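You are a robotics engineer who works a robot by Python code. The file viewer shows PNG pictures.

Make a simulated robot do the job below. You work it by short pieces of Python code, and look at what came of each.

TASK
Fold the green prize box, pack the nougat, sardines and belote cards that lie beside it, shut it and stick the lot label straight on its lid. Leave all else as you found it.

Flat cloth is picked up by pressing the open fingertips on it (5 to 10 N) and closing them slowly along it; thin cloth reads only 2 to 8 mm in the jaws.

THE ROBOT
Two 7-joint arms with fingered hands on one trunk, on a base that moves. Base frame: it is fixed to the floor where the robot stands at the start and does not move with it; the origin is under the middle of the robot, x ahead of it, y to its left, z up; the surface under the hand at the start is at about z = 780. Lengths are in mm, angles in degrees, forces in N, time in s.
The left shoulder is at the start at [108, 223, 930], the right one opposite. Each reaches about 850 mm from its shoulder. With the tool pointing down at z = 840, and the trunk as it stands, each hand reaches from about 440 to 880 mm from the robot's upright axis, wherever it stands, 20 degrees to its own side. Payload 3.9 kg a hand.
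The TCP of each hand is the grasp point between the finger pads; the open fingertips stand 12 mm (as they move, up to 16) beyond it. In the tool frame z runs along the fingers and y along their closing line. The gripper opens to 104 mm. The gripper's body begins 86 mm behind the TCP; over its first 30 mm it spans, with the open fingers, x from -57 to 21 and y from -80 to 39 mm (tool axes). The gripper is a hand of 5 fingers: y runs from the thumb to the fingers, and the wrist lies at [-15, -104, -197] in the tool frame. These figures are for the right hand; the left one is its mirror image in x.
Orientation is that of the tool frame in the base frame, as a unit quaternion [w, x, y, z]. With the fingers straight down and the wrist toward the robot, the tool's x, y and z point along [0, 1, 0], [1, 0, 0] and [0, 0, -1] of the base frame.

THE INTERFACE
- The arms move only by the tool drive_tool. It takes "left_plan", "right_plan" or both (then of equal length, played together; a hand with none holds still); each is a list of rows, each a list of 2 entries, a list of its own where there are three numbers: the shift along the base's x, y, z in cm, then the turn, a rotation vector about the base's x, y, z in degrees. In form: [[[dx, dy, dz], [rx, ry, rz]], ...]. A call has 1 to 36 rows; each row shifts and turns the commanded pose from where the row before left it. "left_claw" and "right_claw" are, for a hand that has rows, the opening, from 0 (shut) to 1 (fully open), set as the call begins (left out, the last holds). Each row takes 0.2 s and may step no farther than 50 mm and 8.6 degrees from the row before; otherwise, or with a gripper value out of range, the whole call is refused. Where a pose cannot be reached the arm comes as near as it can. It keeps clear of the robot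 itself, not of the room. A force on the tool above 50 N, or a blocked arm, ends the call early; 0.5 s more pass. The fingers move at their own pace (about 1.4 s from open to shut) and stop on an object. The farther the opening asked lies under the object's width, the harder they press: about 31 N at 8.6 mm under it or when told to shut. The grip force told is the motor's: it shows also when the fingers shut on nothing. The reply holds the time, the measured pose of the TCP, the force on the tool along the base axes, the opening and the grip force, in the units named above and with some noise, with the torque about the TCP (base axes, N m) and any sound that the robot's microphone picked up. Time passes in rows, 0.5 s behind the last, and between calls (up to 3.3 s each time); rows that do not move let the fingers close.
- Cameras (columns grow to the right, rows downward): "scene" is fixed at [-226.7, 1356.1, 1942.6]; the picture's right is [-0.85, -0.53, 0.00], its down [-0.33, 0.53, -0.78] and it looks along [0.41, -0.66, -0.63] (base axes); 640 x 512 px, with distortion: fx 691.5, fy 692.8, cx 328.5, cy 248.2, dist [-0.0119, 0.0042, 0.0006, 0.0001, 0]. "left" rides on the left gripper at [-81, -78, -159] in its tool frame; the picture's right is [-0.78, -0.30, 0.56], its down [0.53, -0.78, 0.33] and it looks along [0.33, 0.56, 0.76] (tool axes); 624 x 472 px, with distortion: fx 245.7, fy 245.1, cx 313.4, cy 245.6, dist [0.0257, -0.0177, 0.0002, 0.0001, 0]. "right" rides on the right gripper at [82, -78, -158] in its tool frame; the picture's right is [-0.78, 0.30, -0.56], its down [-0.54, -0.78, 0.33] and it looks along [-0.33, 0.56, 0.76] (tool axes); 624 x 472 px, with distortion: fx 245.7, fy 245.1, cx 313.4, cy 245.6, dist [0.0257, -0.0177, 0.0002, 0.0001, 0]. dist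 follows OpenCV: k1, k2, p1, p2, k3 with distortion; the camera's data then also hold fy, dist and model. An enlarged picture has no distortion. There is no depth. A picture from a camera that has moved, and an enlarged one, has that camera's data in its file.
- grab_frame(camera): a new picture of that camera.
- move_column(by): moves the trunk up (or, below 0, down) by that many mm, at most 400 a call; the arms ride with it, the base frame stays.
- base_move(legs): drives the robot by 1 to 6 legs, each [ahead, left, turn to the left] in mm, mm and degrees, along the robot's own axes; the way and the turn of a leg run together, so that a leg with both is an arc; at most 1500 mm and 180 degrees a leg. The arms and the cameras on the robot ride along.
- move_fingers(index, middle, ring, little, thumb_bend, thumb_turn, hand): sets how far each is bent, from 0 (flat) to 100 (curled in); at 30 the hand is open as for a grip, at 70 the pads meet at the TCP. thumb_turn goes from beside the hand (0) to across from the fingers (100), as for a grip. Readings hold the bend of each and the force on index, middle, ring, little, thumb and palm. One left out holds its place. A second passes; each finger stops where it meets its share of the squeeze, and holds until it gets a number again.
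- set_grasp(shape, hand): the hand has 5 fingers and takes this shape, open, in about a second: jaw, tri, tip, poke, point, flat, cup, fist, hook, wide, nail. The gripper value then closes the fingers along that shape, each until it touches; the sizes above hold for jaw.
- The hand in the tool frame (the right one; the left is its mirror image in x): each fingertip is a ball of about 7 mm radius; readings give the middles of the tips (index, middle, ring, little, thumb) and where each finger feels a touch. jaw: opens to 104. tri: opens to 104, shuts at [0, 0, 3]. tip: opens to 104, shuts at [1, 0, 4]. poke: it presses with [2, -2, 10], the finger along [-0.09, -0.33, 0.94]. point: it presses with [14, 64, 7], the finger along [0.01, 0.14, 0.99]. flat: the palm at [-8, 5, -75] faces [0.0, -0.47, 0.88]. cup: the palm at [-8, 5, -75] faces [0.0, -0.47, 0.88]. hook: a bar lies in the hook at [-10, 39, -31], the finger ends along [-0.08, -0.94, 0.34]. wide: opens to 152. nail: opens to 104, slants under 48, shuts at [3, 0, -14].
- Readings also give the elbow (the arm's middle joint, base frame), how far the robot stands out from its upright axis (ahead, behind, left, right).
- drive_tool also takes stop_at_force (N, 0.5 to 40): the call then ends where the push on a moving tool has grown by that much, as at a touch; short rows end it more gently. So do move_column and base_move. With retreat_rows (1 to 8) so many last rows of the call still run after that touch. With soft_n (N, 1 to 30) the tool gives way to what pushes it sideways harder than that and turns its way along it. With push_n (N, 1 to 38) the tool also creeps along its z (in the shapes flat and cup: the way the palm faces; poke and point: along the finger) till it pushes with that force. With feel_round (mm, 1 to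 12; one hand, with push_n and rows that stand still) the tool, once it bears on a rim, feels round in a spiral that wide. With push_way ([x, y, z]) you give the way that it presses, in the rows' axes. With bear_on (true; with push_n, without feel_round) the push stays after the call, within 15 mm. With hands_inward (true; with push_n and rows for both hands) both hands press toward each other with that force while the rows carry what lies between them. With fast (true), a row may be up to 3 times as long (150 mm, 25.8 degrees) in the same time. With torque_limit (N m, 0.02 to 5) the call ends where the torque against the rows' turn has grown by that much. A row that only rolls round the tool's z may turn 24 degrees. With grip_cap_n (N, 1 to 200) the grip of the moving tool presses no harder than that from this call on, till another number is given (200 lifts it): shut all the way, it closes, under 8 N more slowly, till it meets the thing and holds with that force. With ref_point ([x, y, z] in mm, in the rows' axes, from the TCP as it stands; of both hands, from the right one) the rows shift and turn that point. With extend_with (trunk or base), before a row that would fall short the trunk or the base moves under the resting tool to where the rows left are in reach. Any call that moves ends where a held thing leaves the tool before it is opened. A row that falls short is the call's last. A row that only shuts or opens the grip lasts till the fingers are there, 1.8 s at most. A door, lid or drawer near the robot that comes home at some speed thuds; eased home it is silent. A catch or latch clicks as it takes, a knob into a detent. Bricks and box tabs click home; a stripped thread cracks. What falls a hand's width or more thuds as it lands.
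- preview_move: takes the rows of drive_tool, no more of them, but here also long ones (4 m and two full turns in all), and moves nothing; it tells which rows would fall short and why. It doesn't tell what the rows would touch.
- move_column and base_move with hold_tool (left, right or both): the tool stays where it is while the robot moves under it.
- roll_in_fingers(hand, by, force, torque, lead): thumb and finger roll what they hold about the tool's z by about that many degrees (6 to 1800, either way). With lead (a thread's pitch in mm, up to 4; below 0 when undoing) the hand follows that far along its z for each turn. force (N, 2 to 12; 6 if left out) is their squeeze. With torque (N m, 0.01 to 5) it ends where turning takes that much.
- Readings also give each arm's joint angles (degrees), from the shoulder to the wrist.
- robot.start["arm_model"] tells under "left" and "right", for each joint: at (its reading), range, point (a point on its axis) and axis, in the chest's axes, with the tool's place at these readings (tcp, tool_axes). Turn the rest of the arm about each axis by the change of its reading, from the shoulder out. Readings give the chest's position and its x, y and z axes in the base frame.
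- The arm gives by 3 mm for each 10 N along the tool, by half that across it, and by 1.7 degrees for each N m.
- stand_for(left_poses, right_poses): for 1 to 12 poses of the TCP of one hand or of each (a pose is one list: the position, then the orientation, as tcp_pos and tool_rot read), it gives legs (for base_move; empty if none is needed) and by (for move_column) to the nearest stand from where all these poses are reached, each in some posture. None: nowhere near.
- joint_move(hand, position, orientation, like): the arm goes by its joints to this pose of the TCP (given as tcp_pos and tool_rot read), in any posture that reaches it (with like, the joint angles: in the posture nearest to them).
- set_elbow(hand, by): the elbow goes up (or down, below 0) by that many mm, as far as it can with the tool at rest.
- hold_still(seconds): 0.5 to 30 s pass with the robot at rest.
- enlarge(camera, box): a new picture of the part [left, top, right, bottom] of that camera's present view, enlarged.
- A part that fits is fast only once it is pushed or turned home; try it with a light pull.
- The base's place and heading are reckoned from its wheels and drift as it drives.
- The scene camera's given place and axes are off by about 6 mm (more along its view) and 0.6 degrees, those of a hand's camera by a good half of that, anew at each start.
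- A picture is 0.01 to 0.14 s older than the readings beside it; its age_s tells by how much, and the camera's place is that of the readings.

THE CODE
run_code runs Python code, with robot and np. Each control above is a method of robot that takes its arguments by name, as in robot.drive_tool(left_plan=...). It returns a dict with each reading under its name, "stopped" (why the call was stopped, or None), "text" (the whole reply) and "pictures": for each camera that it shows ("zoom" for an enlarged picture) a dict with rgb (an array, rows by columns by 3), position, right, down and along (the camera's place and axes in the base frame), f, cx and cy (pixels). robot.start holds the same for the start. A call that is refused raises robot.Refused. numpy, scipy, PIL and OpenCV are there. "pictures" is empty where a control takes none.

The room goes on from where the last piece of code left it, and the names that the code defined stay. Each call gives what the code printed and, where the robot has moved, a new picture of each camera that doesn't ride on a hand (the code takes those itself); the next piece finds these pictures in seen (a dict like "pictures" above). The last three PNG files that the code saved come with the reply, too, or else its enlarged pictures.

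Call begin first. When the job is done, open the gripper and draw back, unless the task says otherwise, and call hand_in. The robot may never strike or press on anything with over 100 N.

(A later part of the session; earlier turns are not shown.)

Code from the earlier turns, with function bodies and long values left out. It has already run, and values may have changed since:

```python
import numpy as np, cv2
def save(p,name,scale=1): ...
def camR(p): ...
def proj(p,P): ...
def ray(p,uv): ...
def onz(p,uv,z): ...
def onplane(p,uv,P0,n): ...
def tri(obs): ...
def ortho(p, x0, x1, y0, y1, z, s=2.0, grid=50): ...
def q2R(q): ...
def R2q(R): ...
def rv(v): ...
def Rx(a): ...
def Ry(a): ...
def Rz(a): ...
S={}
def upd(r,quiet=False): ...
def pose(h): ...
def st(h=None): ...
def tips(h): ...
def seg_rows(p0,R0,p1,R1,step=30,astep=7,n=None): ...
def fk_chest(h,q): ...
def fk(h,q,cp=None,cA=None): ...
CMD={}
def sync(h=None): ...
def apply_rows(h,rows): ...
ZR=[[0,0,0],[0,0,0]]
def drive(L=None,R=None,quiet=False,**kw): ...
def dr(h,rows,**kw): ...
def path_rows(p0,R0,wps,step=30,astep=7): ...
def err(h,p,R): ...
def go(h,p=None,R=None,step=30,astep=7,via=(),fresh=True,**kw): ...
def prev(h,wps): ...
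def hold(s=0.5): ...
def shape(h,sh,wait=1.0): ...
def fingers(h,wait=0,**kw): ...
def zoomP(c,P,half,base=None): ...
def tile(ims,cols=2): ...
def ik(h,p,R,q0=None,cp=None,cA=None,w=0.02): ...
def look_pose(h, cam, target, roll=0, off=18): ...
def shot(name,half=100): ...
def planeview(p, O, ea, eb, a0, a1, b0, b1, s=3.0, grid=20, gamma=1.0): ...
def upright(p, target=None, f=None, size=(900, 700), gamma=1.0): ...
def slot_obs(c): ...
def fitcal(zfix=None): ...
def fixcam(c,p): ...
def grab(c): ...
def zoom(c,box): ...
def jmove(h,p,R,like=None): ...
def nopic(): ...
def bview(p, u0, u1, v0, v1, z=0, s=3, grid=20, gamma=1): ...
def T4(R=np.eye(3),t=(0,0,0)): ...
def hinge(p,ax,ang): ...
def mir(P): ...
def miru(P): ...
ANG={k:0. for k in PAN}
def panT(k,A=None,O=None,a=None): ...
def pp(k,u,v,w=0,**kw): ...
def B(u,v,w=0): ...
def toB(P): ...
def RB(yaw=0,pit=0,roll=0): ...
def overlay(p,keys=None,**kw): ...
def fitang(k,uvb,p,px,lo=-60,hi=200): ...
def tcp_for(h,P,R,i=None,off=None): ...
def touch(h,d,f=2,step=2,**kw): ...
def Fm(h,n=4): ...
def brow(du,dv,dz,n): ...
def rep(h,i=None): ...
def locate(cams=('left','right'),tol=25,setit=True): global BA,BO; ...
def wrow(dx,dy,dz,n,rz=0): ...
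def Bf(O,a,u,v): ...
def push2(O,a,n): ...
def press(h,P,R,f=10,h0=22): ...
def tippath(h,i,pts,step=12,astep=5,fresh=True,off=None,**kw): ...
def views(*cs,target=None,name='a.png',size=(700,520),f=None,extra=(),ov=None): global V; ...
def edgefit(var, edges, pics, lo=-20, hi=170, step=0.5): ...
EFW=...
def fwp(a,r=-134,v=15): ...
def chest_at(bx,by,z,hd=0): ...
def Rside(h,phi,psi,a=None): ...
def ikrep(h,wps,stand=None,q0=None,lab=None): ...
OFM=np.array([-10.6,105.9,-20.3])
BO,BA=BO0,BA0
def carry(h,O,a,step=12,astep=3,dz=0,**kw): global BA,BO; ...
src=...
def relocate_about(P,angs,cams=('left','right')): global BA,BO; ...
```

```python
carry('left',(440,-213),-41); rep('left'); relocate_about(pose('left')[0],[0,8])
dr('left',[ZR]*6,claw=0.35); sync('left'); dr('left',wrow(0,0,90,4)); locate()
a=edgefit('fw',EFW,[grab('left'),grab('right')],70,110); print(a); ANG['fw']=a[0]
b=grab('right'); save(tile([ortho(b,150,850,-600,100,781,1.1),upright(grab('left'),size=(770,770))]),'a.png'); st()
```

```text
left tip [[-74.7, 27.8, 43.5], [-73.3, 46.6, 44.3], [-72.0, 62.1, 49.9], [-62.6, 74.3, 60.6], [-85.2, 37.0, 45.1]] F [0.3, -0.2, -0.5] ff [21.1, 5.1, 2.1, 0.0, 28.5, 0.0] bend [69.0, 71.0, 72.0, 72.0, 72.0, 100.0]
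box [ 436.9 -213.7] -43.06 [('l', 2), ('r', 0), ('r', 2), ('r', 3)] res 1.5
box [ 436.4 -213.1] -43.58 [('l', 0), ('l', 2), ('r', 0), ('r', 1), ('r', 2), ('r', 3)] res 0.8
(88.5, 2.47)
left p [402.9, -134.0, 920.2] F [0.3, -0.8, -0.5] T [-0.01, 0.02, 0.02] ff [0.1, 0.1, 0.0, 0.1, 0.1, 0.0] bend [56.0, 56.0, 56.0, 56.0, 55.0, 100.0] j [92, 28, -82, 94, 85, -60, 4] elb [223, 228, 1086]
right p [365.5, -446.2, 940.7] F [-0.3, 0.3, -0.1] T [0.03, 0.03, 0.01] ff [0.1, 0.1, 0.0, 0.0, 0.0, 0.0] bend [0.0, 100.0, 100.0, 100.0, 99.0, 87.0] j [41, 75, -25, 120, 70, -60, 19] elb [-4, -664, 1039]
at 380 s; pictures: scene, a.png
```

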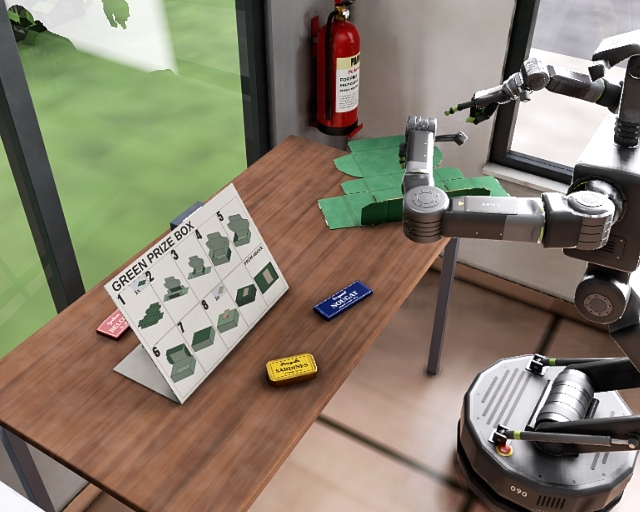

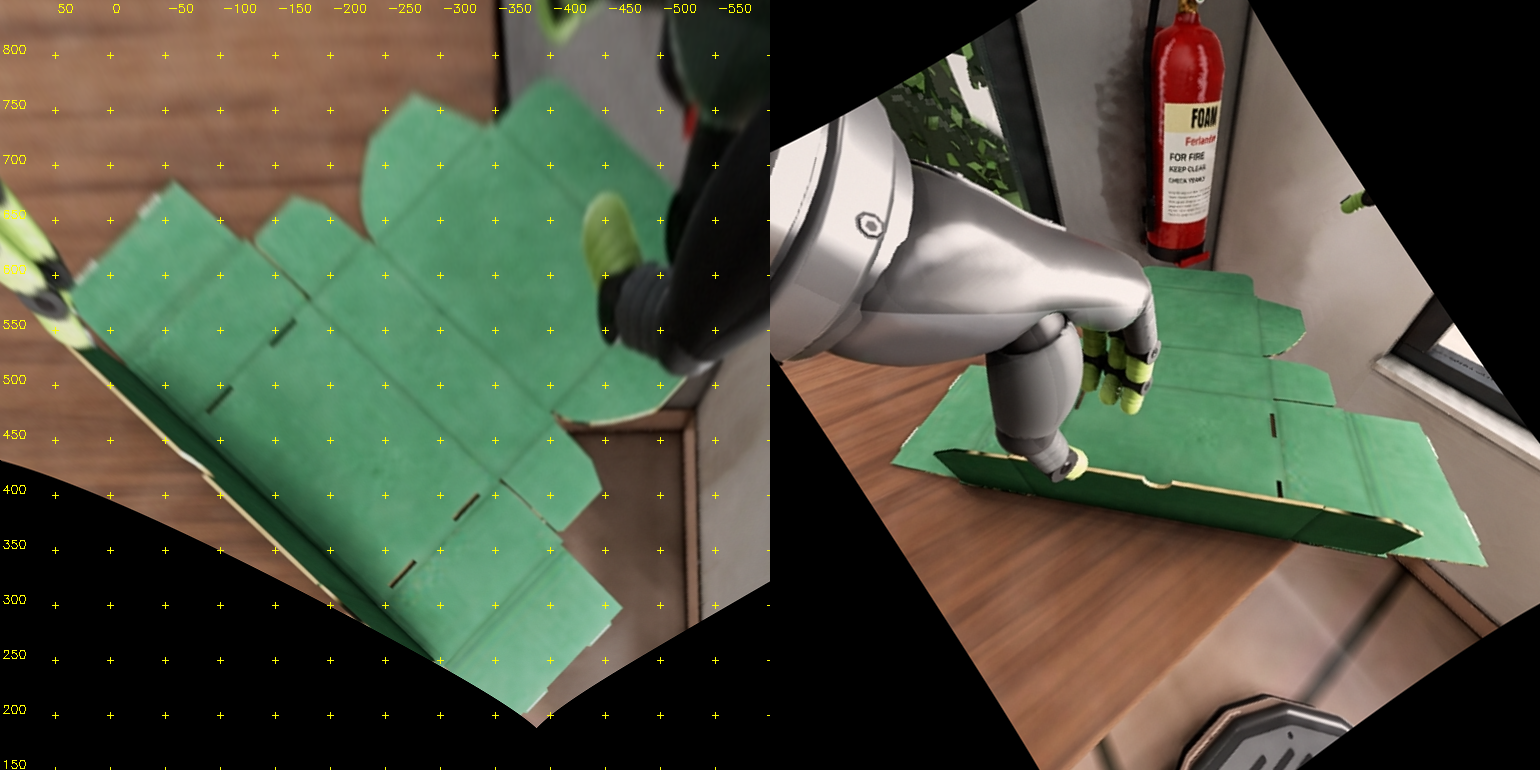

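```python
src = r'''
def presstip(h,P,R,i=1,f=15,h0=22,off=None):
    off=np.array(S[h+'_fingertips'][i]) if off is None else off
    go(h,np.asarray(P)+[0,0,h0]-R@off,R); touch(h,(0,0,-h0-10),2,quiet=True); r=dr(h,[ZR]*8,push_n=f,bear_on=True,push_way=[0,0,-1]); rep(h)
'''
open('/workdir/h14.py','w').write(src); exec(src)
dr('left',[ZR],grip_cap_n=200)
shape('left','flat',0); shape('right','flat'); fingers('left',index=30,middle=30,ring=30,little=30,wait=0.7); print(S['left_fingertips'],S['right_fingertips'])
RL=RB(0,-5); go('left',tcp_for('left',B(8,-45,125),RL,1),RL)
presstip('left',B(8,-45,0),RL,1,16); st('left')
def bwp(a,r=150,v=-100,n=-9.5): return pp('bw',r,v,n,bw=a),Rside('right',a,46)
P0,R0=bwp(0,n=-35); pa=P0-R0@OFM; pb_=pa+Rz(BA)@np.array([20,-100,0]); 
Rm=Rside('right',60,46); pm=pb_+[0,0,130]
ikrep('right',[(pm,Rm),(pb_,R0),(pa,R0)])
print(prev('right',[(pm,Rm),(pb_,R0),(pa,R0)]+[(bwp(a)[0]-bwp(a)[1]@OFM,bwp(a)[1]) for a in (45,90,122)]))
nopic()
```

```text
[[-6.7, 58.0, 2.4], [10.5, 60.1, 4.3], [26.7, 60.7, 0.1], [46.8, 52.8, -17.1], [-39.7, 57.0, -47.2]] [[12.4, 96.3, -24.4], [-11.0, 105.4, -20.1], [-31.7, 98.2, -23.8], [-55.0, 75.4, -35.5], [40.9, 55.7, -46.5]]
left tip [[5.6, -62.4, 8.8], [9.1, -45.2, 7.8], [8.5, -30.3, 11.8], [-1.7, -10.8, 28.4], [-1.3, -97.0, 57.7]] F [-2.4, 2.1, 15.8] ff [0.1, 15.7, 0.0, 0.1, 0.0, 0.0] bend [31.0, 29.0, 30.0, 34.0, 34.0, 19.0]
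left p [359.7, -218.5, 786.6] F [-2.4, 2.1, 15.8] T [-0.61, -0.86, -0.04] ff [0.1, 15.7, 0.0, 0.1, 0.0, 0.0] bend [31.0, 29.0, 30.0, 34.0, 34.0, 19.0] j [78, 18, -93, 101, 37, -54, 53] elb [228, 175, 1005]
  r 0 [22, 45, 12, 70, 131, -76, 38] err 0 0 elb [5, -590, 888] wr [278, -717, 918]
  r 1 [9, 38, 6, 65, 143, -70, 73] err 0 0 elb [-40, -559, 847] wr [229, -671, 766]
  r 2 [16, 31, -1, 69, 137, -59, 74] err 0 0 elb [-6, -523, 829] wr [284, -585, 766]
every row is in reach
right fingertips at the last pose, as now bent (base frame): [[386.0, -316.0, 864.0], [405.0, -319.0, 846.0], [405.0, -331.0, 827.0], [393.0, -353.0, 804.0], [337.0, -330.0, 882.0]]
at 392 s; pictures: scene, n.png
```

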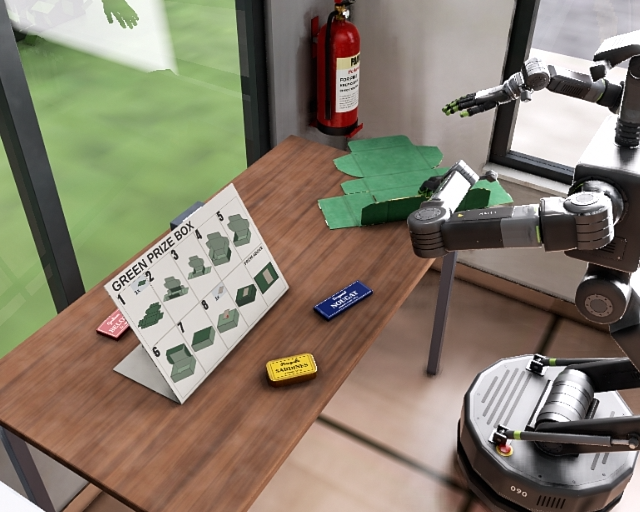

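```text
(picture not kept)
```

```python
pb_=pa+Rz(BA)@np.array([10,-112,0]); Rm=Rside('right',15,46); pm=pb_+[0,0,130]
ikrep('right',[(pm,Rm),(pb_,R0)])
print(prev('right',[(pm,Rm),(pb_,R0)]))
go('right',pm,Rm); st('right'); rep('right')
go('right',pb_,R0,step=20,stop_at_force=6); st('right'); rep('right')
views('left','right',target=B(120,-140,0),ov=['bw','eBR','dR','lid'])
```

```text
r 0 [5, 46, 16, 84, 141, -63, 77] err 0 0 elb [-61, -592, 876] wr [227, -685, 895]
  r 1 [6, 37, 10, 68, 142, -70, 74] err 0 0 elb [-55, -555, 843] wr [214, -673, 766]
every row is in reach
right fingertips at the last pose, as now bent (base frame): [[418.0, -500.0, 751.0], [408.0, -477.0, 748.0], [387.0, -468.0, 750.0], [354.0, -470.0, 757.0], [408.0, -552.0, 763.0]]
right p [373.5, -530.2, 966.9] F [-0.5, -1.0, 0.3] T [-0.02, -0.03, 0.02] ff [0.0, 0.1, 0.1, 0.0, 0.0, 0.0] bend [0.0, 0.0, 0.0, 0.0, 70.0, 0.0] j [5, 46, 16, 84, 142, -64, 77] elb [-56, -590, 881]
right tip [[206.8, -220.1, 106.4], [185.0, -210.6, 97.3], [164.4, -218.3, 94.1], [140.0, -242.9, 95.1], [231.1, -263.7, 124.4]] F [-0.5, -1.0, 0.3] ff [0.0, 0.1, 0.1, 0.0, 0.0, 0.0] bend [0.0, 0.0, 0.0, 0.0, 70.0, 0.0]
right p [368.8, -530.7, 836.1] F [0.7, 0.2, 0.0] T [0.0, -0.02, -0.01] ff [0.0, 0.1, 0.0, 0.0, 0.0, 0.0] bend [0.0, 0.0, 0.0, 0.0, 70.0, 0.0] j [5, 38, 10, 68, 142, -70, 74] elb [-54, -556, 843]
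right tip [[182.7, -224.5, -30.9], [159.3, -214.9, -34.2], [138.6, -222.6, -31.9], [115.3, -247.1, -24.6], [210.8, -268.0, -19.3]] F [0.7, 0.2, 0.0] ff [0.0, 0.1, 0.0, 0.0, 0.0, 0.0] bend [0.0, 0.0, 0.0, 0.0, 70.0, 0.0]
at 405 s; pictures: scene, a.png
```

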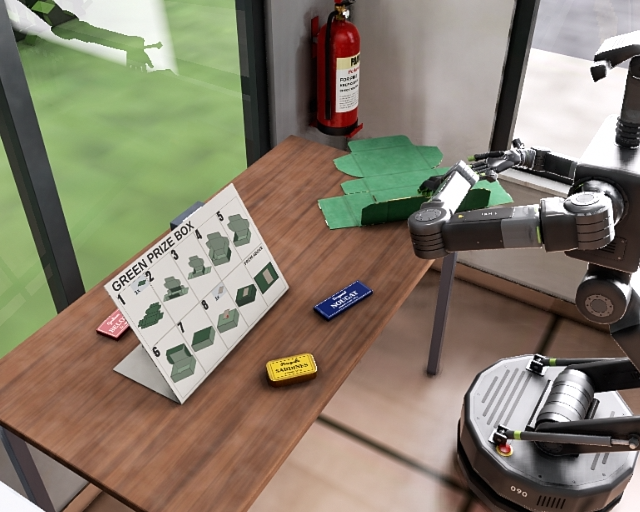

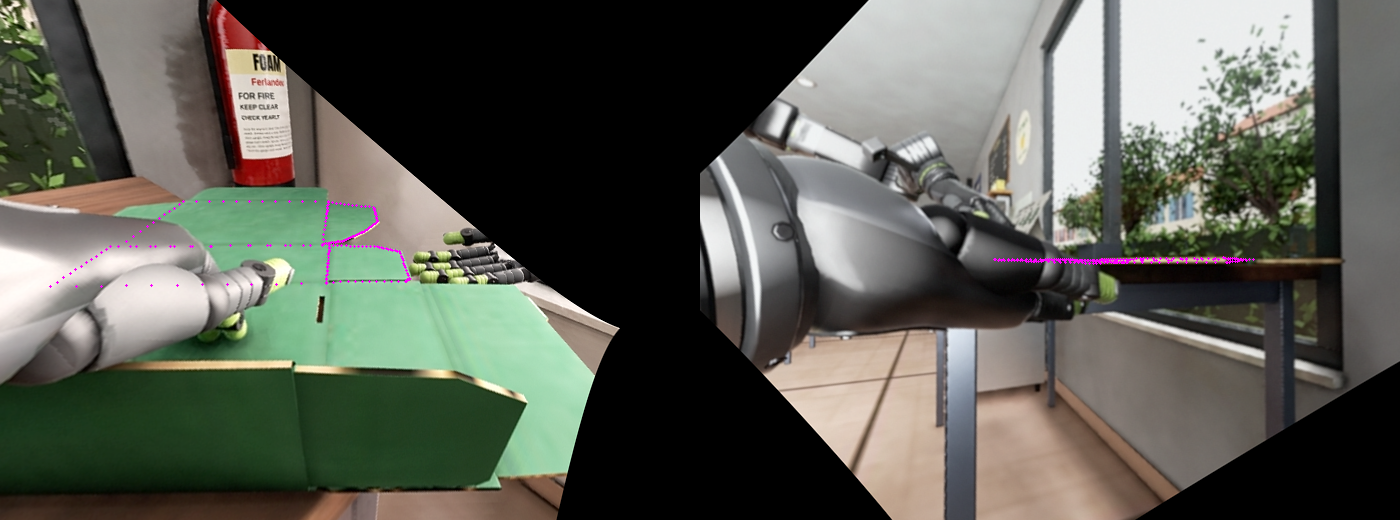

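```python
fingers('right',index=20,middle=18,ring=20,little=20,wait=0.5); OFM=np.array(S['right_fingertips'][1]); print(S['right_fingertips'])
def bwp(a,r=148,v=-100,n=-9.5,psi=56): return pp('bw',r,v,n,bw=a),Rside('right',a,psi)
P0,R0=bwp(0,n=-22)
ikrep('right',[(bwp(a)[0]-bwp(a)[1]@OFM,bwp(a)[1]) for a in (0,45,90,122)])
tippath('right',1,[(P0+Rz(BA)@np.array([10,-110,0]),R0)],step=15); rep('right')
tippath('right',1,[(P0,R0)],step=10,stop_at_force=3); rep('right'); print(tips('right').round())
tippath('right',1,[bwp(a) for a in (0,8,16,24,32)],step=6,off=OFM); r=dr('right',[ZR]*3); rep('right'); print(r['right_mean force'],S.get('right_touch')); rep('left')
ANG['bw']=32
views('left','scene',target=B(120,-60,30),ov=['base','bw','eBR','eBL','dR','lid','tuck','dL'])
```

```text
[[8.6, 73.6, -3.0], [-11.3, 79.3, -0.6], [-29.8, 74.1, -4.8], [-50.8, 62.9, -24.2], [41.7, 56.1, -46.7]]
  r 0 [21, 23, 4, 54, 139, -72, 64] err 0 0 elb [21, -485, 817] wr [291, -575, 713]
  r 1 [23, 27, 5, 62, 129, -78, 34] err 0 0 elb [27, -505, 829] wr [312, -595, 779]
  r 2 [17, 30, 6, 82, 116, -75, 7] err 0 0 elb [-3, -519, 827] wr [293, -577, 847]
  r 3 [10, 30, 7, 96, 104, -69, -12] err 0 0 elb [-37, -521, 821] wr [261, -546, 874]
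right tip [[179.1, -214.8, -21.8], [159.2, -208.8, -23.0], [140.7, -215.4, -23.4], [119.7, -235.6, -33.0], [211.3, -253.4, -49.0]] F [0.2, 0.0, 0.6] ff [0.0, 0.0, 0.0, 0.0, 0.0, 0.1] bend [21.0, 18.0, 20.0, 20.0, 34.0, 17.0]
right tip [[167.5, -105.0, -22.3], [147.6, -98.9, -23.5], [129.1, -105.6, -24.1], [108.1, -125.6, -33.9], [199.7, -143.4, -49.7]] F [-0.1, 0.8, -0.7] ff [0.0, 0.0, 0.0, 0.0, 0.0, 0.0] bend [21.0, 18.0, 20.0, 20.0, 34.0, 17.0]
[[ 485. -405.  760.]
 [ 475. -387.  759.]
 [ 457. -379.  758.]
 [ 428. -379.  749.]
 [ 482. -455.  733.]]
right tip [[158.7, -109.6, 38.6], [143.2, -101.6, 26.1], [127.6, -108.4, 17.7], [114.2, -128.7, -2.6], [199.9, -146.5, 33.7]] F [0.1, 0.7, -4.0] ff [3.0, 0.0, 0.0, 0.0, 0.0, 0.0] bend [21.0, 18.0, 20.0, 20.0, 34.0, 17.0]
[1.78, -0.81, -3.85] [[9.0, 68.5, 0.9], None, None, None, None]
left tip [[5.0, -62.0, 7.3], [10.5, -44.4, 7.8], [10.8, -29.2, 11.9], [2.9, -8.9, 29.4], [0.8, -95.8, 58.0]] F [-2.1, 1.1, 16.5] ff [0.8, 15.6, 0.0, 0.0, 0.0, 0.0] bend [32.0, 29.0, 30.0, 32.0, 34.0, 19.0]
at 418 s; pictures: scene, a.png
```

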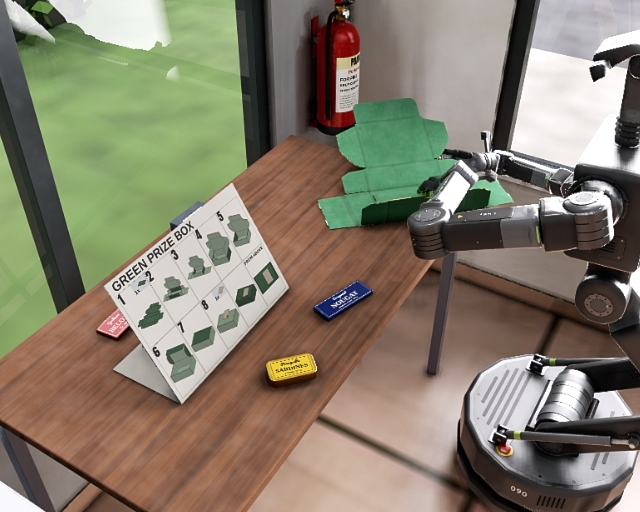

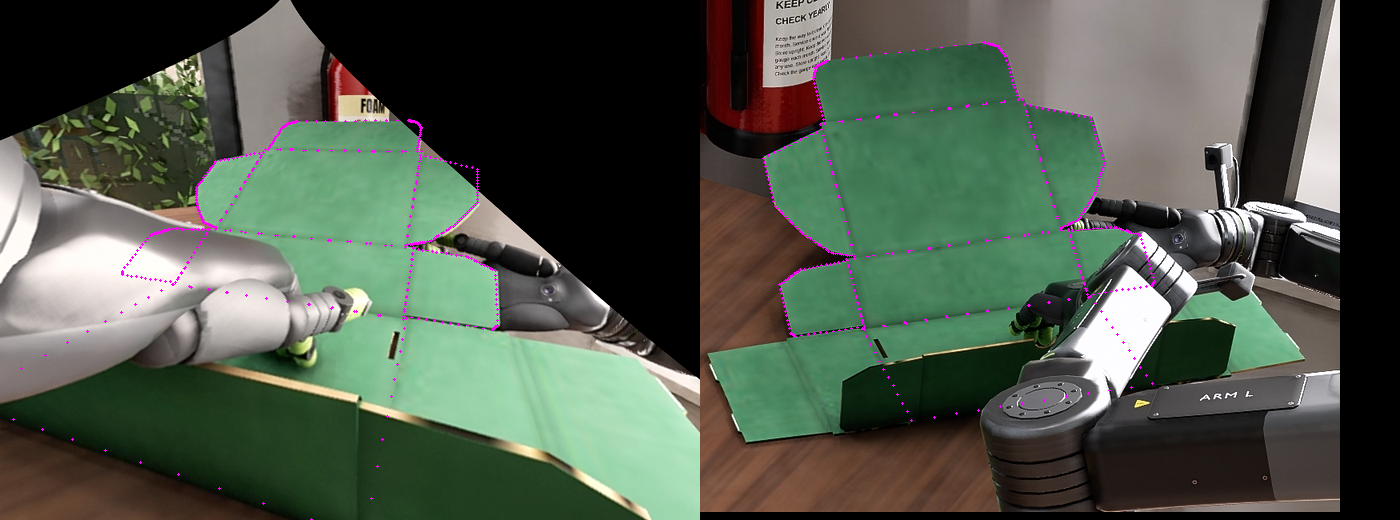

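```python
tippath('right',1,[bwp(a) for a in range(40,97,8)],step=10,off=OFM); rep('right'); rep('left')
tippath('right',1,[bwp(a) for a in (104,112,121)],step=8,off=OFM); r=dr('right',[ZR]*6); rep('right'); print(r['right_mean force'],S.get('right_touch')); rep('left')
EBW=[('eBR',(138,-192),(85,-192)),('eBR',(154,-118),(151,-167)),('eBL',(138,192),(85,192)),('eBL',(154,118),(151,167)),('eBL',(151,167),(138,192))]
ELID=[('tuck',(381.5,-85),(381.5,85)),('tuck',(312,105),(360,105)),('tuck',(312,-105),(360,-105)),('dL',(224,177),(279,177)),('dL',(279,177),(303,110)),('dR',(224,-177),(279,-177)),('dR',(279,-177),(303,-110))]
zs=zoomP('scene',B(40,0,100),105); a=edgefit('bw',EBW,[grab('left'),zs],100,135); print(a); ANG['bw']=a[0]; im1=overlay(zs,['base','bw','eBR','eBL','dR','lid','tuck','dL'])
tippath('right',1,[bwp(a) for a in (110,100,90,80,70)],step=10,off=OFM); hold(1); rep('right'); locate(('left',))
zs=zoomP('scene',B(60,0,100),105); a=edgefit('bw',EBW,[grab('left'),zs],70,110); print(a); ANG['bw']=a[0]
a=edgefit('lid',ELID,[zs],-30,30); print(a); ANG['lid']=a[0]
views('left','scene',target=B(70,-30,90),ov=['base','bw','eBR','eBL','dR','lid','tuck','dL'],extra=[im1],size=(640,512))
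```

```text
err right (array([ 0.3, -0.8,  3.9]), array([-0.4, -0.3,  0.2]))
right tip [[86.5, -103.9, 92.7], [85.7, -99.9, 71.8], [85.2, -106.3, 55.1], [95.2, -127.0, 35.3], [100.2, -144.5, 127.3]] F [0.9, -3.1, -0.5] ff [0.0, 1.4, 2.2, 0.0, 0.1, 0.1] bend [13.0, 16.0, 18.0, 20.0, 72.0, 7.0]
left tip [[9.1, -61.4, 8.2], [10.8, -44.5, 8.5], [10.4, -29.1, 11.7], [3.4, -8.5, 28.6], [0.7, -95.8, 57.7]] F [-3.9, 2.4, 18.3] ff [0.0, 17.8, 0.0, 0.0, 0.0, 0.1] bend [30.0, 29.0, 30.0, 31.0, 34.0, 19.0]
right tip [[50.2, -100.6, 81.9], [47.7, -97.9, 65.1], [58.4, -106.1, 46.7], [78.7, -125.0, 34.1], [45.0, -142.6, 121.6]] F [1.9, -1.9, 1.2] ff [0.0, 1.8, 1.1, 0.1, 0.1, 0.1] bend [12.0, 18.0, 20.0, 20.0, 72.0, 6.0]
[2.05, -1.34, 1.84] [None, [-9.8, 75.9, 4.5], [-30.4, 70.0, 0.5], None, None]
left tip [[7.7, -62.4, 8.6], [10.2, -43.3, 9.0], [10.2, -28.7, 12.4], [2.1, -8.8, 29.8], [0.4, -95.4, 58.5]] F [-3.4, 1.3, 18.2] ff [0.1, 18.5, 0.0, 0.1, 0.0, 0.0] bend [30.0, 29.0, 30.0, 32.0, 34.0, 19.0]
(125.0, 1.71)
right tip [[125.3, -103.7, 71.8], [110.8, -100.5, 60.4], [103.9, -108.9, 44.1], [106.4, -128.4, 19.6], [153.0, -145.5, 101.0]] F [0.0, -0.1, -0.8] ff [0.0, 0.0, 0.0, 0.1, 0.0, 0.1] bend [12.0, 18.0, 20.0, 20.0, 72.0, 6.0]
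locate: too few [('left', 2, array([ 386.58050651, -326.79909679]))]
(85.0, 1.49)
(0.5, 3.29)
at 430 s; pictures: scene, a.png
```

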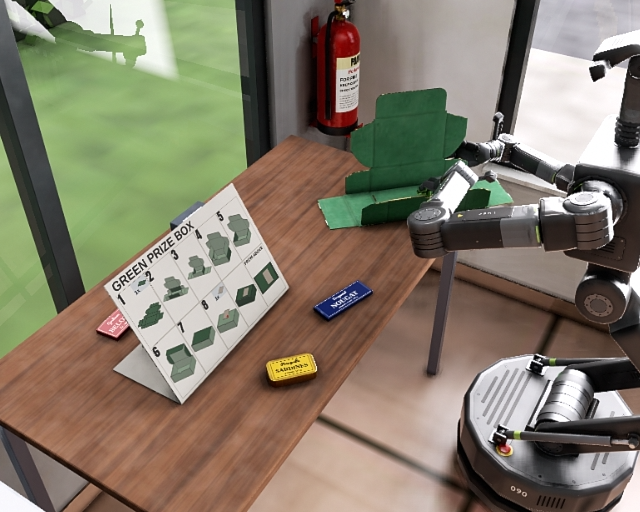

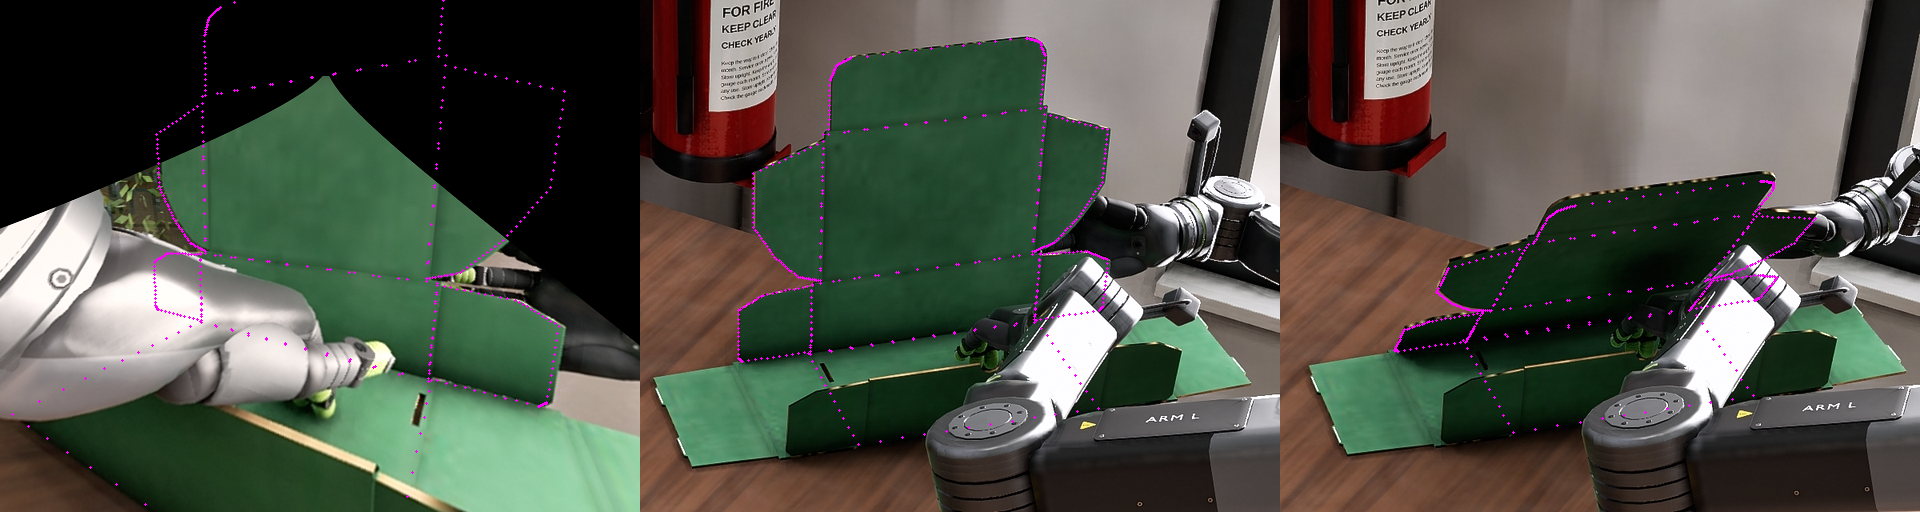

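```python
tippath('right',1,[bwp(a) for a in (80,90,100,110,118,126)],step=10,off=OFM); r=dr('right',[ZR]*6); rep('right'); rep('left')
tippath('right',1,[bwp(a) for a in (115,105,95,85,72)],step=8,off=OFM); hold(1)
ANG['lid']=0
zs=zoomP('scene',B(60,0,100),105); print(edgefit('bw',EBW,[grab('left'),zs],70,110)); a=edgefit('bw',EBW+ELID,[grab('left'),zs],70,110); print(a); ANG['bw']=a[0]
views('left','scene',target=B(70,-30,90),ov=['base','bw','eBR','eBL','dR','lid','tuck','dL'],size=(640,512))
```

```text
right tip [[42.3, -101.8, 81.5], [49.7, -97.7, 66.8], [60.1, -105.9, 50.4], [75.5, -126.3, 36.8], [34.3, -143.7, 119.2]] F [1.1, -1.1, 1.1] ff [0.2, 0.8, 0.6, 0.0, 0.0, 0.0] bend [12.0, 15.0, 17.0, 20.0, 34.0, 10.0]
left tip [[7.2, -61.4, 8.5], [9.9, -45.3, 8.3], [10.3, -29.2, 11.6], [2.1, -9.3, 29.1], [0.4, -95.9, 57.6]] F [-2.0, 3.0, 17.7] ff [0.0, 17.7, 0.0, 0.0, 0.0, 0.0] bend [30.0, 29.0, 30.0, 32.0, 34.0, 19.0]
(96.5, 1.5)
(96.0, 1.94)
at 439 s; pictures: scene, a.png
```

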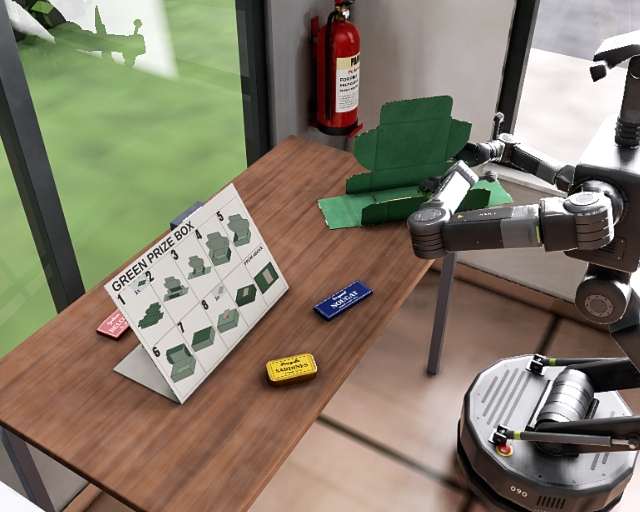

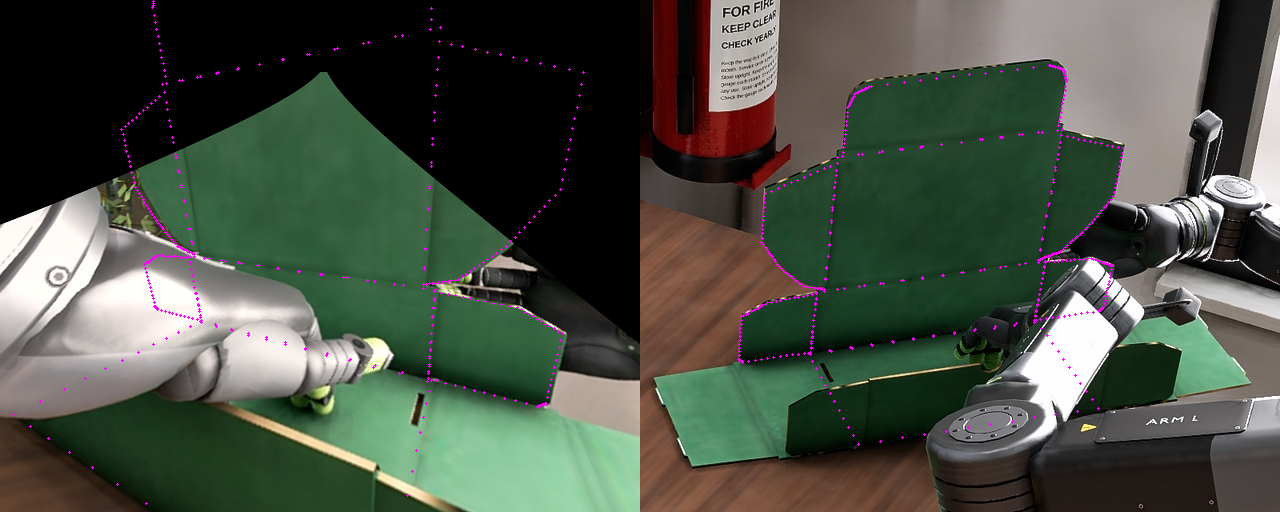

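```python
ANG['bw']=95
sync('left'); dr('left',wrow(0,0,20,2))
RL=RB(0,-5); presstip('left',B(-5,25,0),RL,1,14); locate(('left',))
Re=Rz(BA)@Rx(-12)@Rside('right',90,50,a=0)
print((np.array(S['right_fingertips'])-OFM)@Re.T@Rz(BA))
def ebr(a,r=173,z=133,n=-9.5): return pp('eBR',z,-r,n,eBR=a,bw=92),Re
ikrep('right',[(ebr(a)[0]-Re@OFM,Re) for a in (0,60,122)])
tippath('right',1,[(ebr(0,n=-25)[0],Re)],step=15,off=OFM); rep('right')
tippath('right',1,[ebr(a) for a in range(0,91,10)],step=10,off=OFM); rep('right'); print(S.get('right_touch'))
ANG['eBR']=90; ANG['bw']=92
views('left','scene',target=B(40,-100,60),ov=['base','bw','eBR','dR'],size=(700,512))
```

```text
left tip [[-0.9, 5.7, 8.8], [0.0, 23.5, 8.9], [2.2, 38.4, 12.5], [-5.7, 58.2, 30.0], [-7.1, -28.4, 58.5]] F [-1.5, 0.9, 15.0] ff [0.0, 14.4, 0.0, 0.1, 0.0, 0.0] bend [31.0, 31.0, 30.0, 32.0, 34.0, 19.0]
locate: too few [('left', 2, array([ 386.43448501, -328.04053859]))]
[[  9.93750278   0.17087667  16.42336262]
 [  1.03813551   0.33871172   0.13247272]
 [  0.22796126 -11.74221907 -15.3950747 ]
 [  7.53693206 -35.33939748 -32.87083268]
 [ 21.53169227 -34.61385598  60.92804939]]
  r 0 [3, 34, 18, 97, 108, -74, 20] err 0 0 elb [-69, -544, 835] wr [222, -609, 888]
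  r 1 [-2, 31, 16, 108, 104, -69, 24] err 0 0 elb [-97, -526, 824] wr [198, -559, 886]
  r 2 [5, 28, 8, 107, 96, -65, 28] err 0 0 elb [-62, -508, 813] wr [232, -513, 886]
right tip [[110.7, -174.2, 70.4], [101.8, -174.0, 54.1], [100.9, -186.1, 38.6], [108.0, -209.8, 21.2], [122.0, -209.0, 115.0]] F [0.1, 0.6, -0.3] ff [0.1, 0.1, 0.0, 0.0, 0.0, 0.0] bend [12.0, 18.0, 20.0, 20.0, 72.0, 6.0]
right tip [[35.0, -127.7, 69.2], [26.2, -127.5, 52.8], [24.5, -138.6, 36.3], [32.6, -163.3, 19.9], [45.8, -162.5, 113.9]] F [2.2, -4.0, 0.7] ff [0.0, 0.9, 3.5, 0.0, 0.1, 0.0] bend [12.0, 18.0, 21.0, 20.0, 72.0, 6.0]
[None, [-11.4, 80.2, 4.8], [-30.5, 72.1, -0.5], None, None]
at 451 s; pictures: scene, a.png
```

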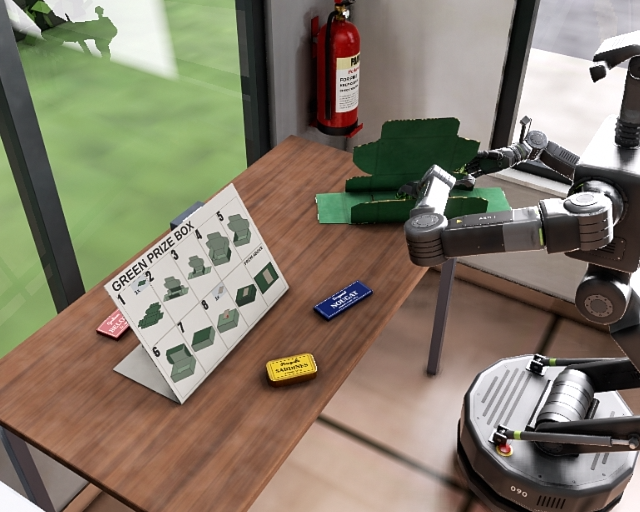

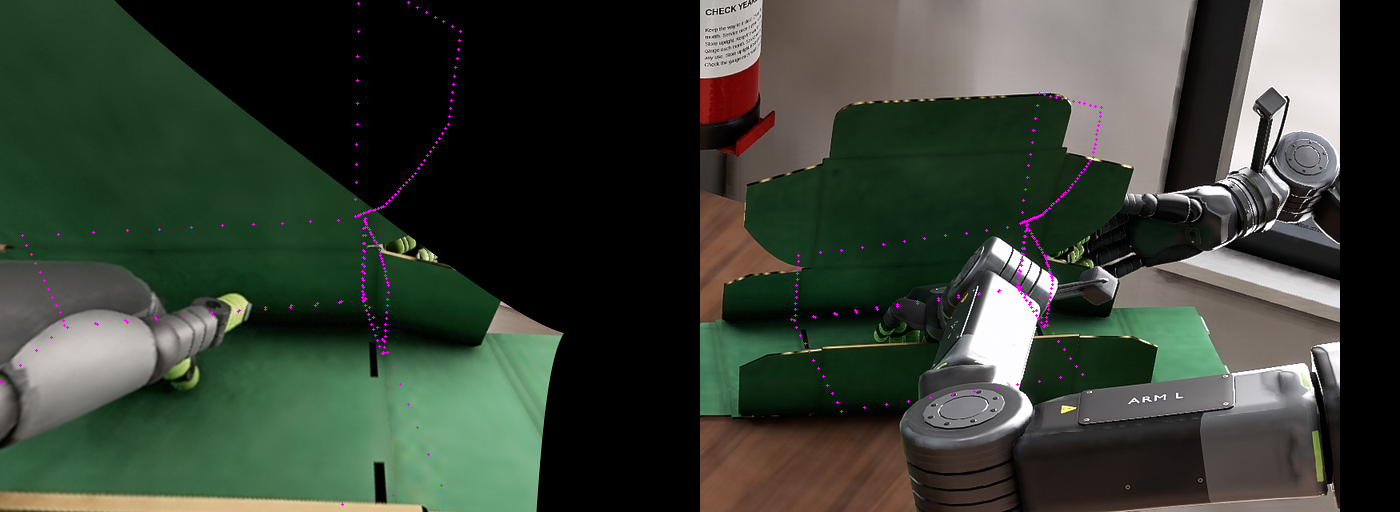

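```python
tippath('right',1,[ebr(a,r=180) for a in (70,50,30,10)]+[ebr(0,r=185,n=-35)],step=12,off=OFM); rep('right')
sync('right'); dr('right',brow(10,-70,40,5))
sync('left'); dr('left',brow(-20,0,110,5)); relocate_about(B(0,25,0),[-7,0,-14])
ANG['eBR']=0
zs=zoomP('scene',B(60,0,100),105); bl=grab('left'); a=edgefit('bw',EBW[2:]+ELID,[bl,zs],70,120); print(a); ANG['bw']=a[0]
a=edgefit('eBR',EBW[:2]+[('eBR',(151,-167),(138,-192))],[bl,zs],-10,60); print(a); ANG['eBR']=a[0]
views('left','scene',target=B(40,-60,60),ov=['base','bw','eBR','dR','eBL','tuck','fw'],size=(700,512))
```

```text
err right (array([-0.9,  3.1, -1. ]), array([0.7, 0.2, 1.2]))
right tip [[116.4, -181.9, 69.8], [106.0, -182.5, 54.0], [106.2, -192.4, 37.5], [114.2, -217.1, 20.3], [129.2, -216.7, 113.9]] F [-0.4, 0.3, -0.7] ff [0.0, 0.0, 0.0, 0.0, 0.1, 0.0] bend [12.0, 18.0, 20.0, 20.0, 72.0, 6.0]
box [ 431.4 -189.8] -54.84 [('l', 0), ('l', 1), ('l', 2), ('l', 3)] res 0.6
(95.5, 2.31)
(5.0, 3.4)
at 457 s; pictures: scene, a.png
```

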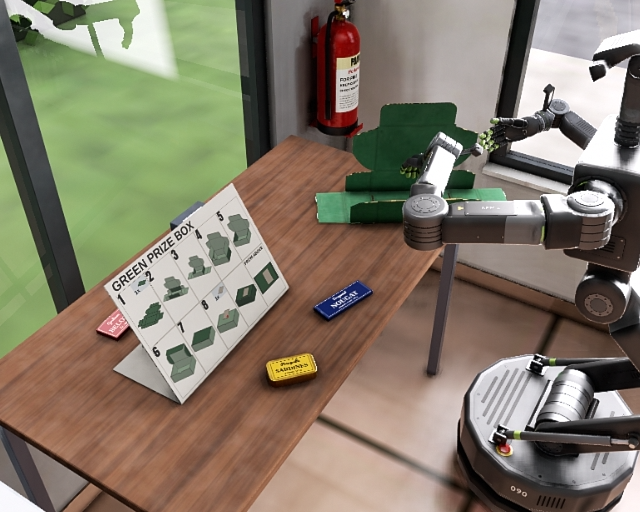

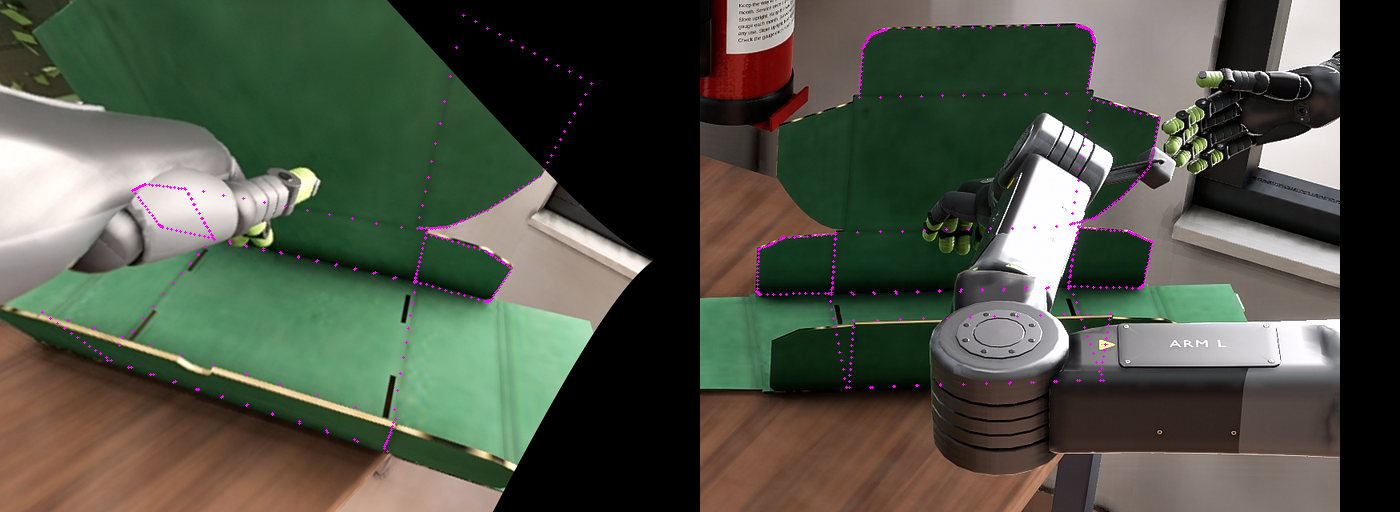

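```python
RL=RB(0,10)
go('left',tcp_for('left',B(45,-25,40),RL,1),RL); go('left',tcp_for('left',B(66,-25,22),RL,1),RL,step=8); locate(('left',))
presstip('left',B(66,-25,0),RL,1,12,h0=14)
zs=zoomP('scene',B(60,0,100),105); a=edgefit('bw',EBW[2:]+ELID,[grab('left'),zs],70,120); print(a); ANG['bw']=a[0]
shape('right','point'); fingers('right',index=0,wait=1); OFI=np.array(S['right_fingertips'][0]); print(OFI)
def ebr(a,r=180,n=-9.5): return pp('eBR',78.5+np.interp(a,[0,60,122],[15,22,40]),-r,n,eBR=a,bw=min(ANG['bw'],90)),RB(np.interp(a,[0,122],[105,72]),10)
P0,R0=ebr(0,n=-25)
wps=[(P0+Rz(BA)@np.array([10,-70,70])-R0@OFI,R0)]+[(ebr(a)[0]-ebr(a)[1]@OFI,ebr(a)[1]) for a in (0,60,122)]
ikrep('right',wps); print(prev('right',wps)); nopic()
```

```text
box [ 433.6 -192.5] -54.4 [('l', 1), ('l', 2), ('l', 3)] res 0.6
left tip [[71.0, -42.8, 12.6], [72.8, -24.6, 9.0], [71.2, -10.2, 15.0], [71.5, 10.0, 33.5], [75.0, -76.6, 62.0]] F [0.5, -1.9, 11.8] ff [0.0, 12.1, 0.0, 0.0, 0.0, 0.1] bend [30.0, 28.0, 30.0, 31.0, 34.0, 18.0]
(78.0, 2.89)
[ 11.7  98.  -25.2]
  r 0 [0, 67, 16, 116, 87, -84, -30] err 0 0 elb [-69, -658, 979] wr [210, -579, 1066]
  r 1 [16, 54, -6, 113, 70, -84, -26] err 0 0 elb [-21, -616, 912] wr [253, -518, 999]
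  r 2 [16, 46, -9, 131, 54, -93, 4] err 0 0 elb [-16, -587, 879] wr [202, -429, 1018]
  r 3 [30, 32, -22, 129, 37, -107, 25] err 0 0 elb [56, -518, 850] wr [223, -348, 1037]
every row is in reach
right fingertips at the last pose, as now bent (base frame): [[375.0, -271.0, 833.0], [289.0, -322.0, 882.0], [292.0, -336.0, 887.0], [296.0, -348.0, 892.0], [312.0, -286.0, 846.0]]
at 468 s; pictures: scene, n.png
```

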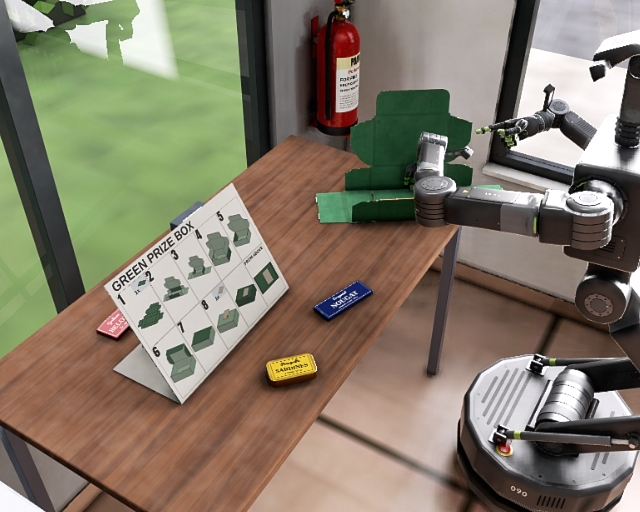

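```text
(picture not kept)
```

```python
sync('left'); dr('left',brow(-5,0,10,2)+brow(0,35,0,3))
presstip('left',B(64,10,0),RL,1,12,h0=14); locate(('left',))
zs=zoomP('scene',B(60,0,100),105); a=edgefit('bw',EBW[2:]+ELID,[grab('left'),zs],70,120); print(a); ANG['bw']=a[0]
P0,R0=ebr(0,n=-25)
tippath('right',0,[(P0+Rz(BA)@np.array([10,-70,70]),R0)],step=25,astep=7,off=OFI); tippath('right',0,[(P0,R0)],step=15,off=OFI); rep('right',0)
tippath('right',0,[ebr(a) for a in range(0,51,10)],step=10,off=OFI); rep('right',0); print(S.get('right_touch'))
ANG['eBR']=50
views('left','right',target=B(60,-130,40),ov=['base','bw','eBR','dR'],size=(700,512))
```

```text
left tip [[63.2, -6.5, 9.4], [64.1, 10.9, 8.8], [65.0, 26.4, 12.1], [65.4, 45.7, 30.7], [69.6, -40.4, 58.5]] F [1.1, -1.3, 12.4] ff [0.0, 11.3, 0.0, 0.1, 0.0, 0.0] bend [30.0, 30.0, 30.0, 31.0, 34.0, 19.0]
box [ 435.2 -199.6] -52.84 [('l', 1), ('l', 2), ('l', 3)] res 0.2
(81.0, 3.86)
  err right (array([-3.4, -0.2, -2.2]), array([ 0. , -0. ,  0.1]))
right tip [103.3, -185.4, 7.8] F [-0.2, 0.3, 0.2] ff [0.0, 0.0, 0.1, 0.0, 0.0, 0.0] bend [0.0, 100.0, 100.0, 100.0, 98.0, 87.0]
  err right (array([ 2.1, -0.1,  2.4]), array([-0.1,  0. , -0.3]))
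right tip [41.4, -166.8, 26.3] F [-0.3, -0.8, 0.1] ff [0.7, 0.0, 0.0, 0.0, 0.0, 0.1] bend [2.0, 100.0, 100.0, 100.0, 98.0, 87.0]
[[15.7, 101.5, -20.3], None, None, None, None]
at 484 s; pictures: scene, a.png
```

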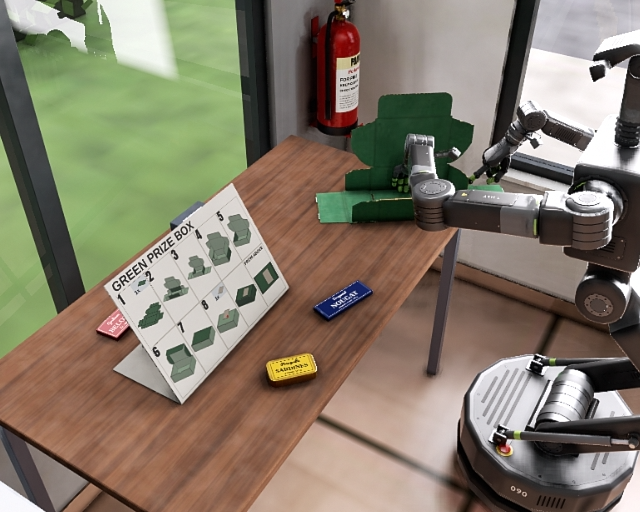

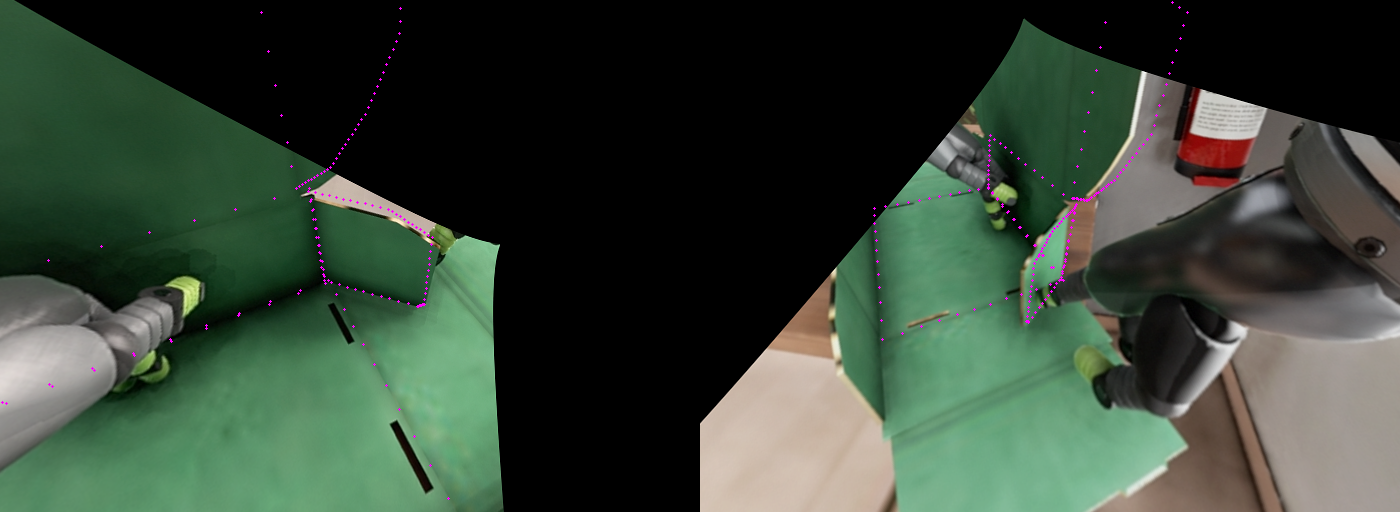

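```python
ANG['bw']=85
tippath('right',0,[ebr(a) for a in list(range(60,111,10))+[118]],step=10,off=OFI); hold(1); rep('right',0)
EER=lambda k,s,f: [(k,(f*138,s*192),(f*85,s*192)),(k,(f*154,s*118),(f*151,s*167)),(k,(f*151,s*167),(f*138,s*192)),(k,(f*81,s*125),(f*81,s*188))]
print(edgefit('eBR',EER('eBR',-1,1),[grab('left'),grab('right')],90,135))
tippath('right',0,[ebr(a) for a in (100,80,60)],step=12,off=OFI); hold(0.5); locate()
print(edgefit('bw',EBW[2:]+ELID,[zoomP('scene',B(60,0,100),105)],70,120))
a=edgefit('eBR',EER('eBR',-1,1),[grab('left'),grab('right')],60,110); print(a); ANG['eBR']=a[0]
views('left','right',target=B(40,-120,40),ov=['base','bw','eBR','dR'],size=(700,512))
```

```text
right tip [28.8, -110.7, 35.4] F [0.1, -0.9, -0.1] ff [0.5, 0.0, 0.0, 0.0, 0.1, 0.1] bend [8.0, 100.0, 100.0, 100.0, 98.0, 87.0]
(113.5, 1.86)
box [ 435.4 -213.7] -46.74 [('l', 1), ('l', 2), ('l', 3), ('r', 0), ('r', 1), ('r', 3)] res 2.4
(80.0, 6.14)
(82.5, 2.17)
at 492 s; pictures: scene, a.png
```

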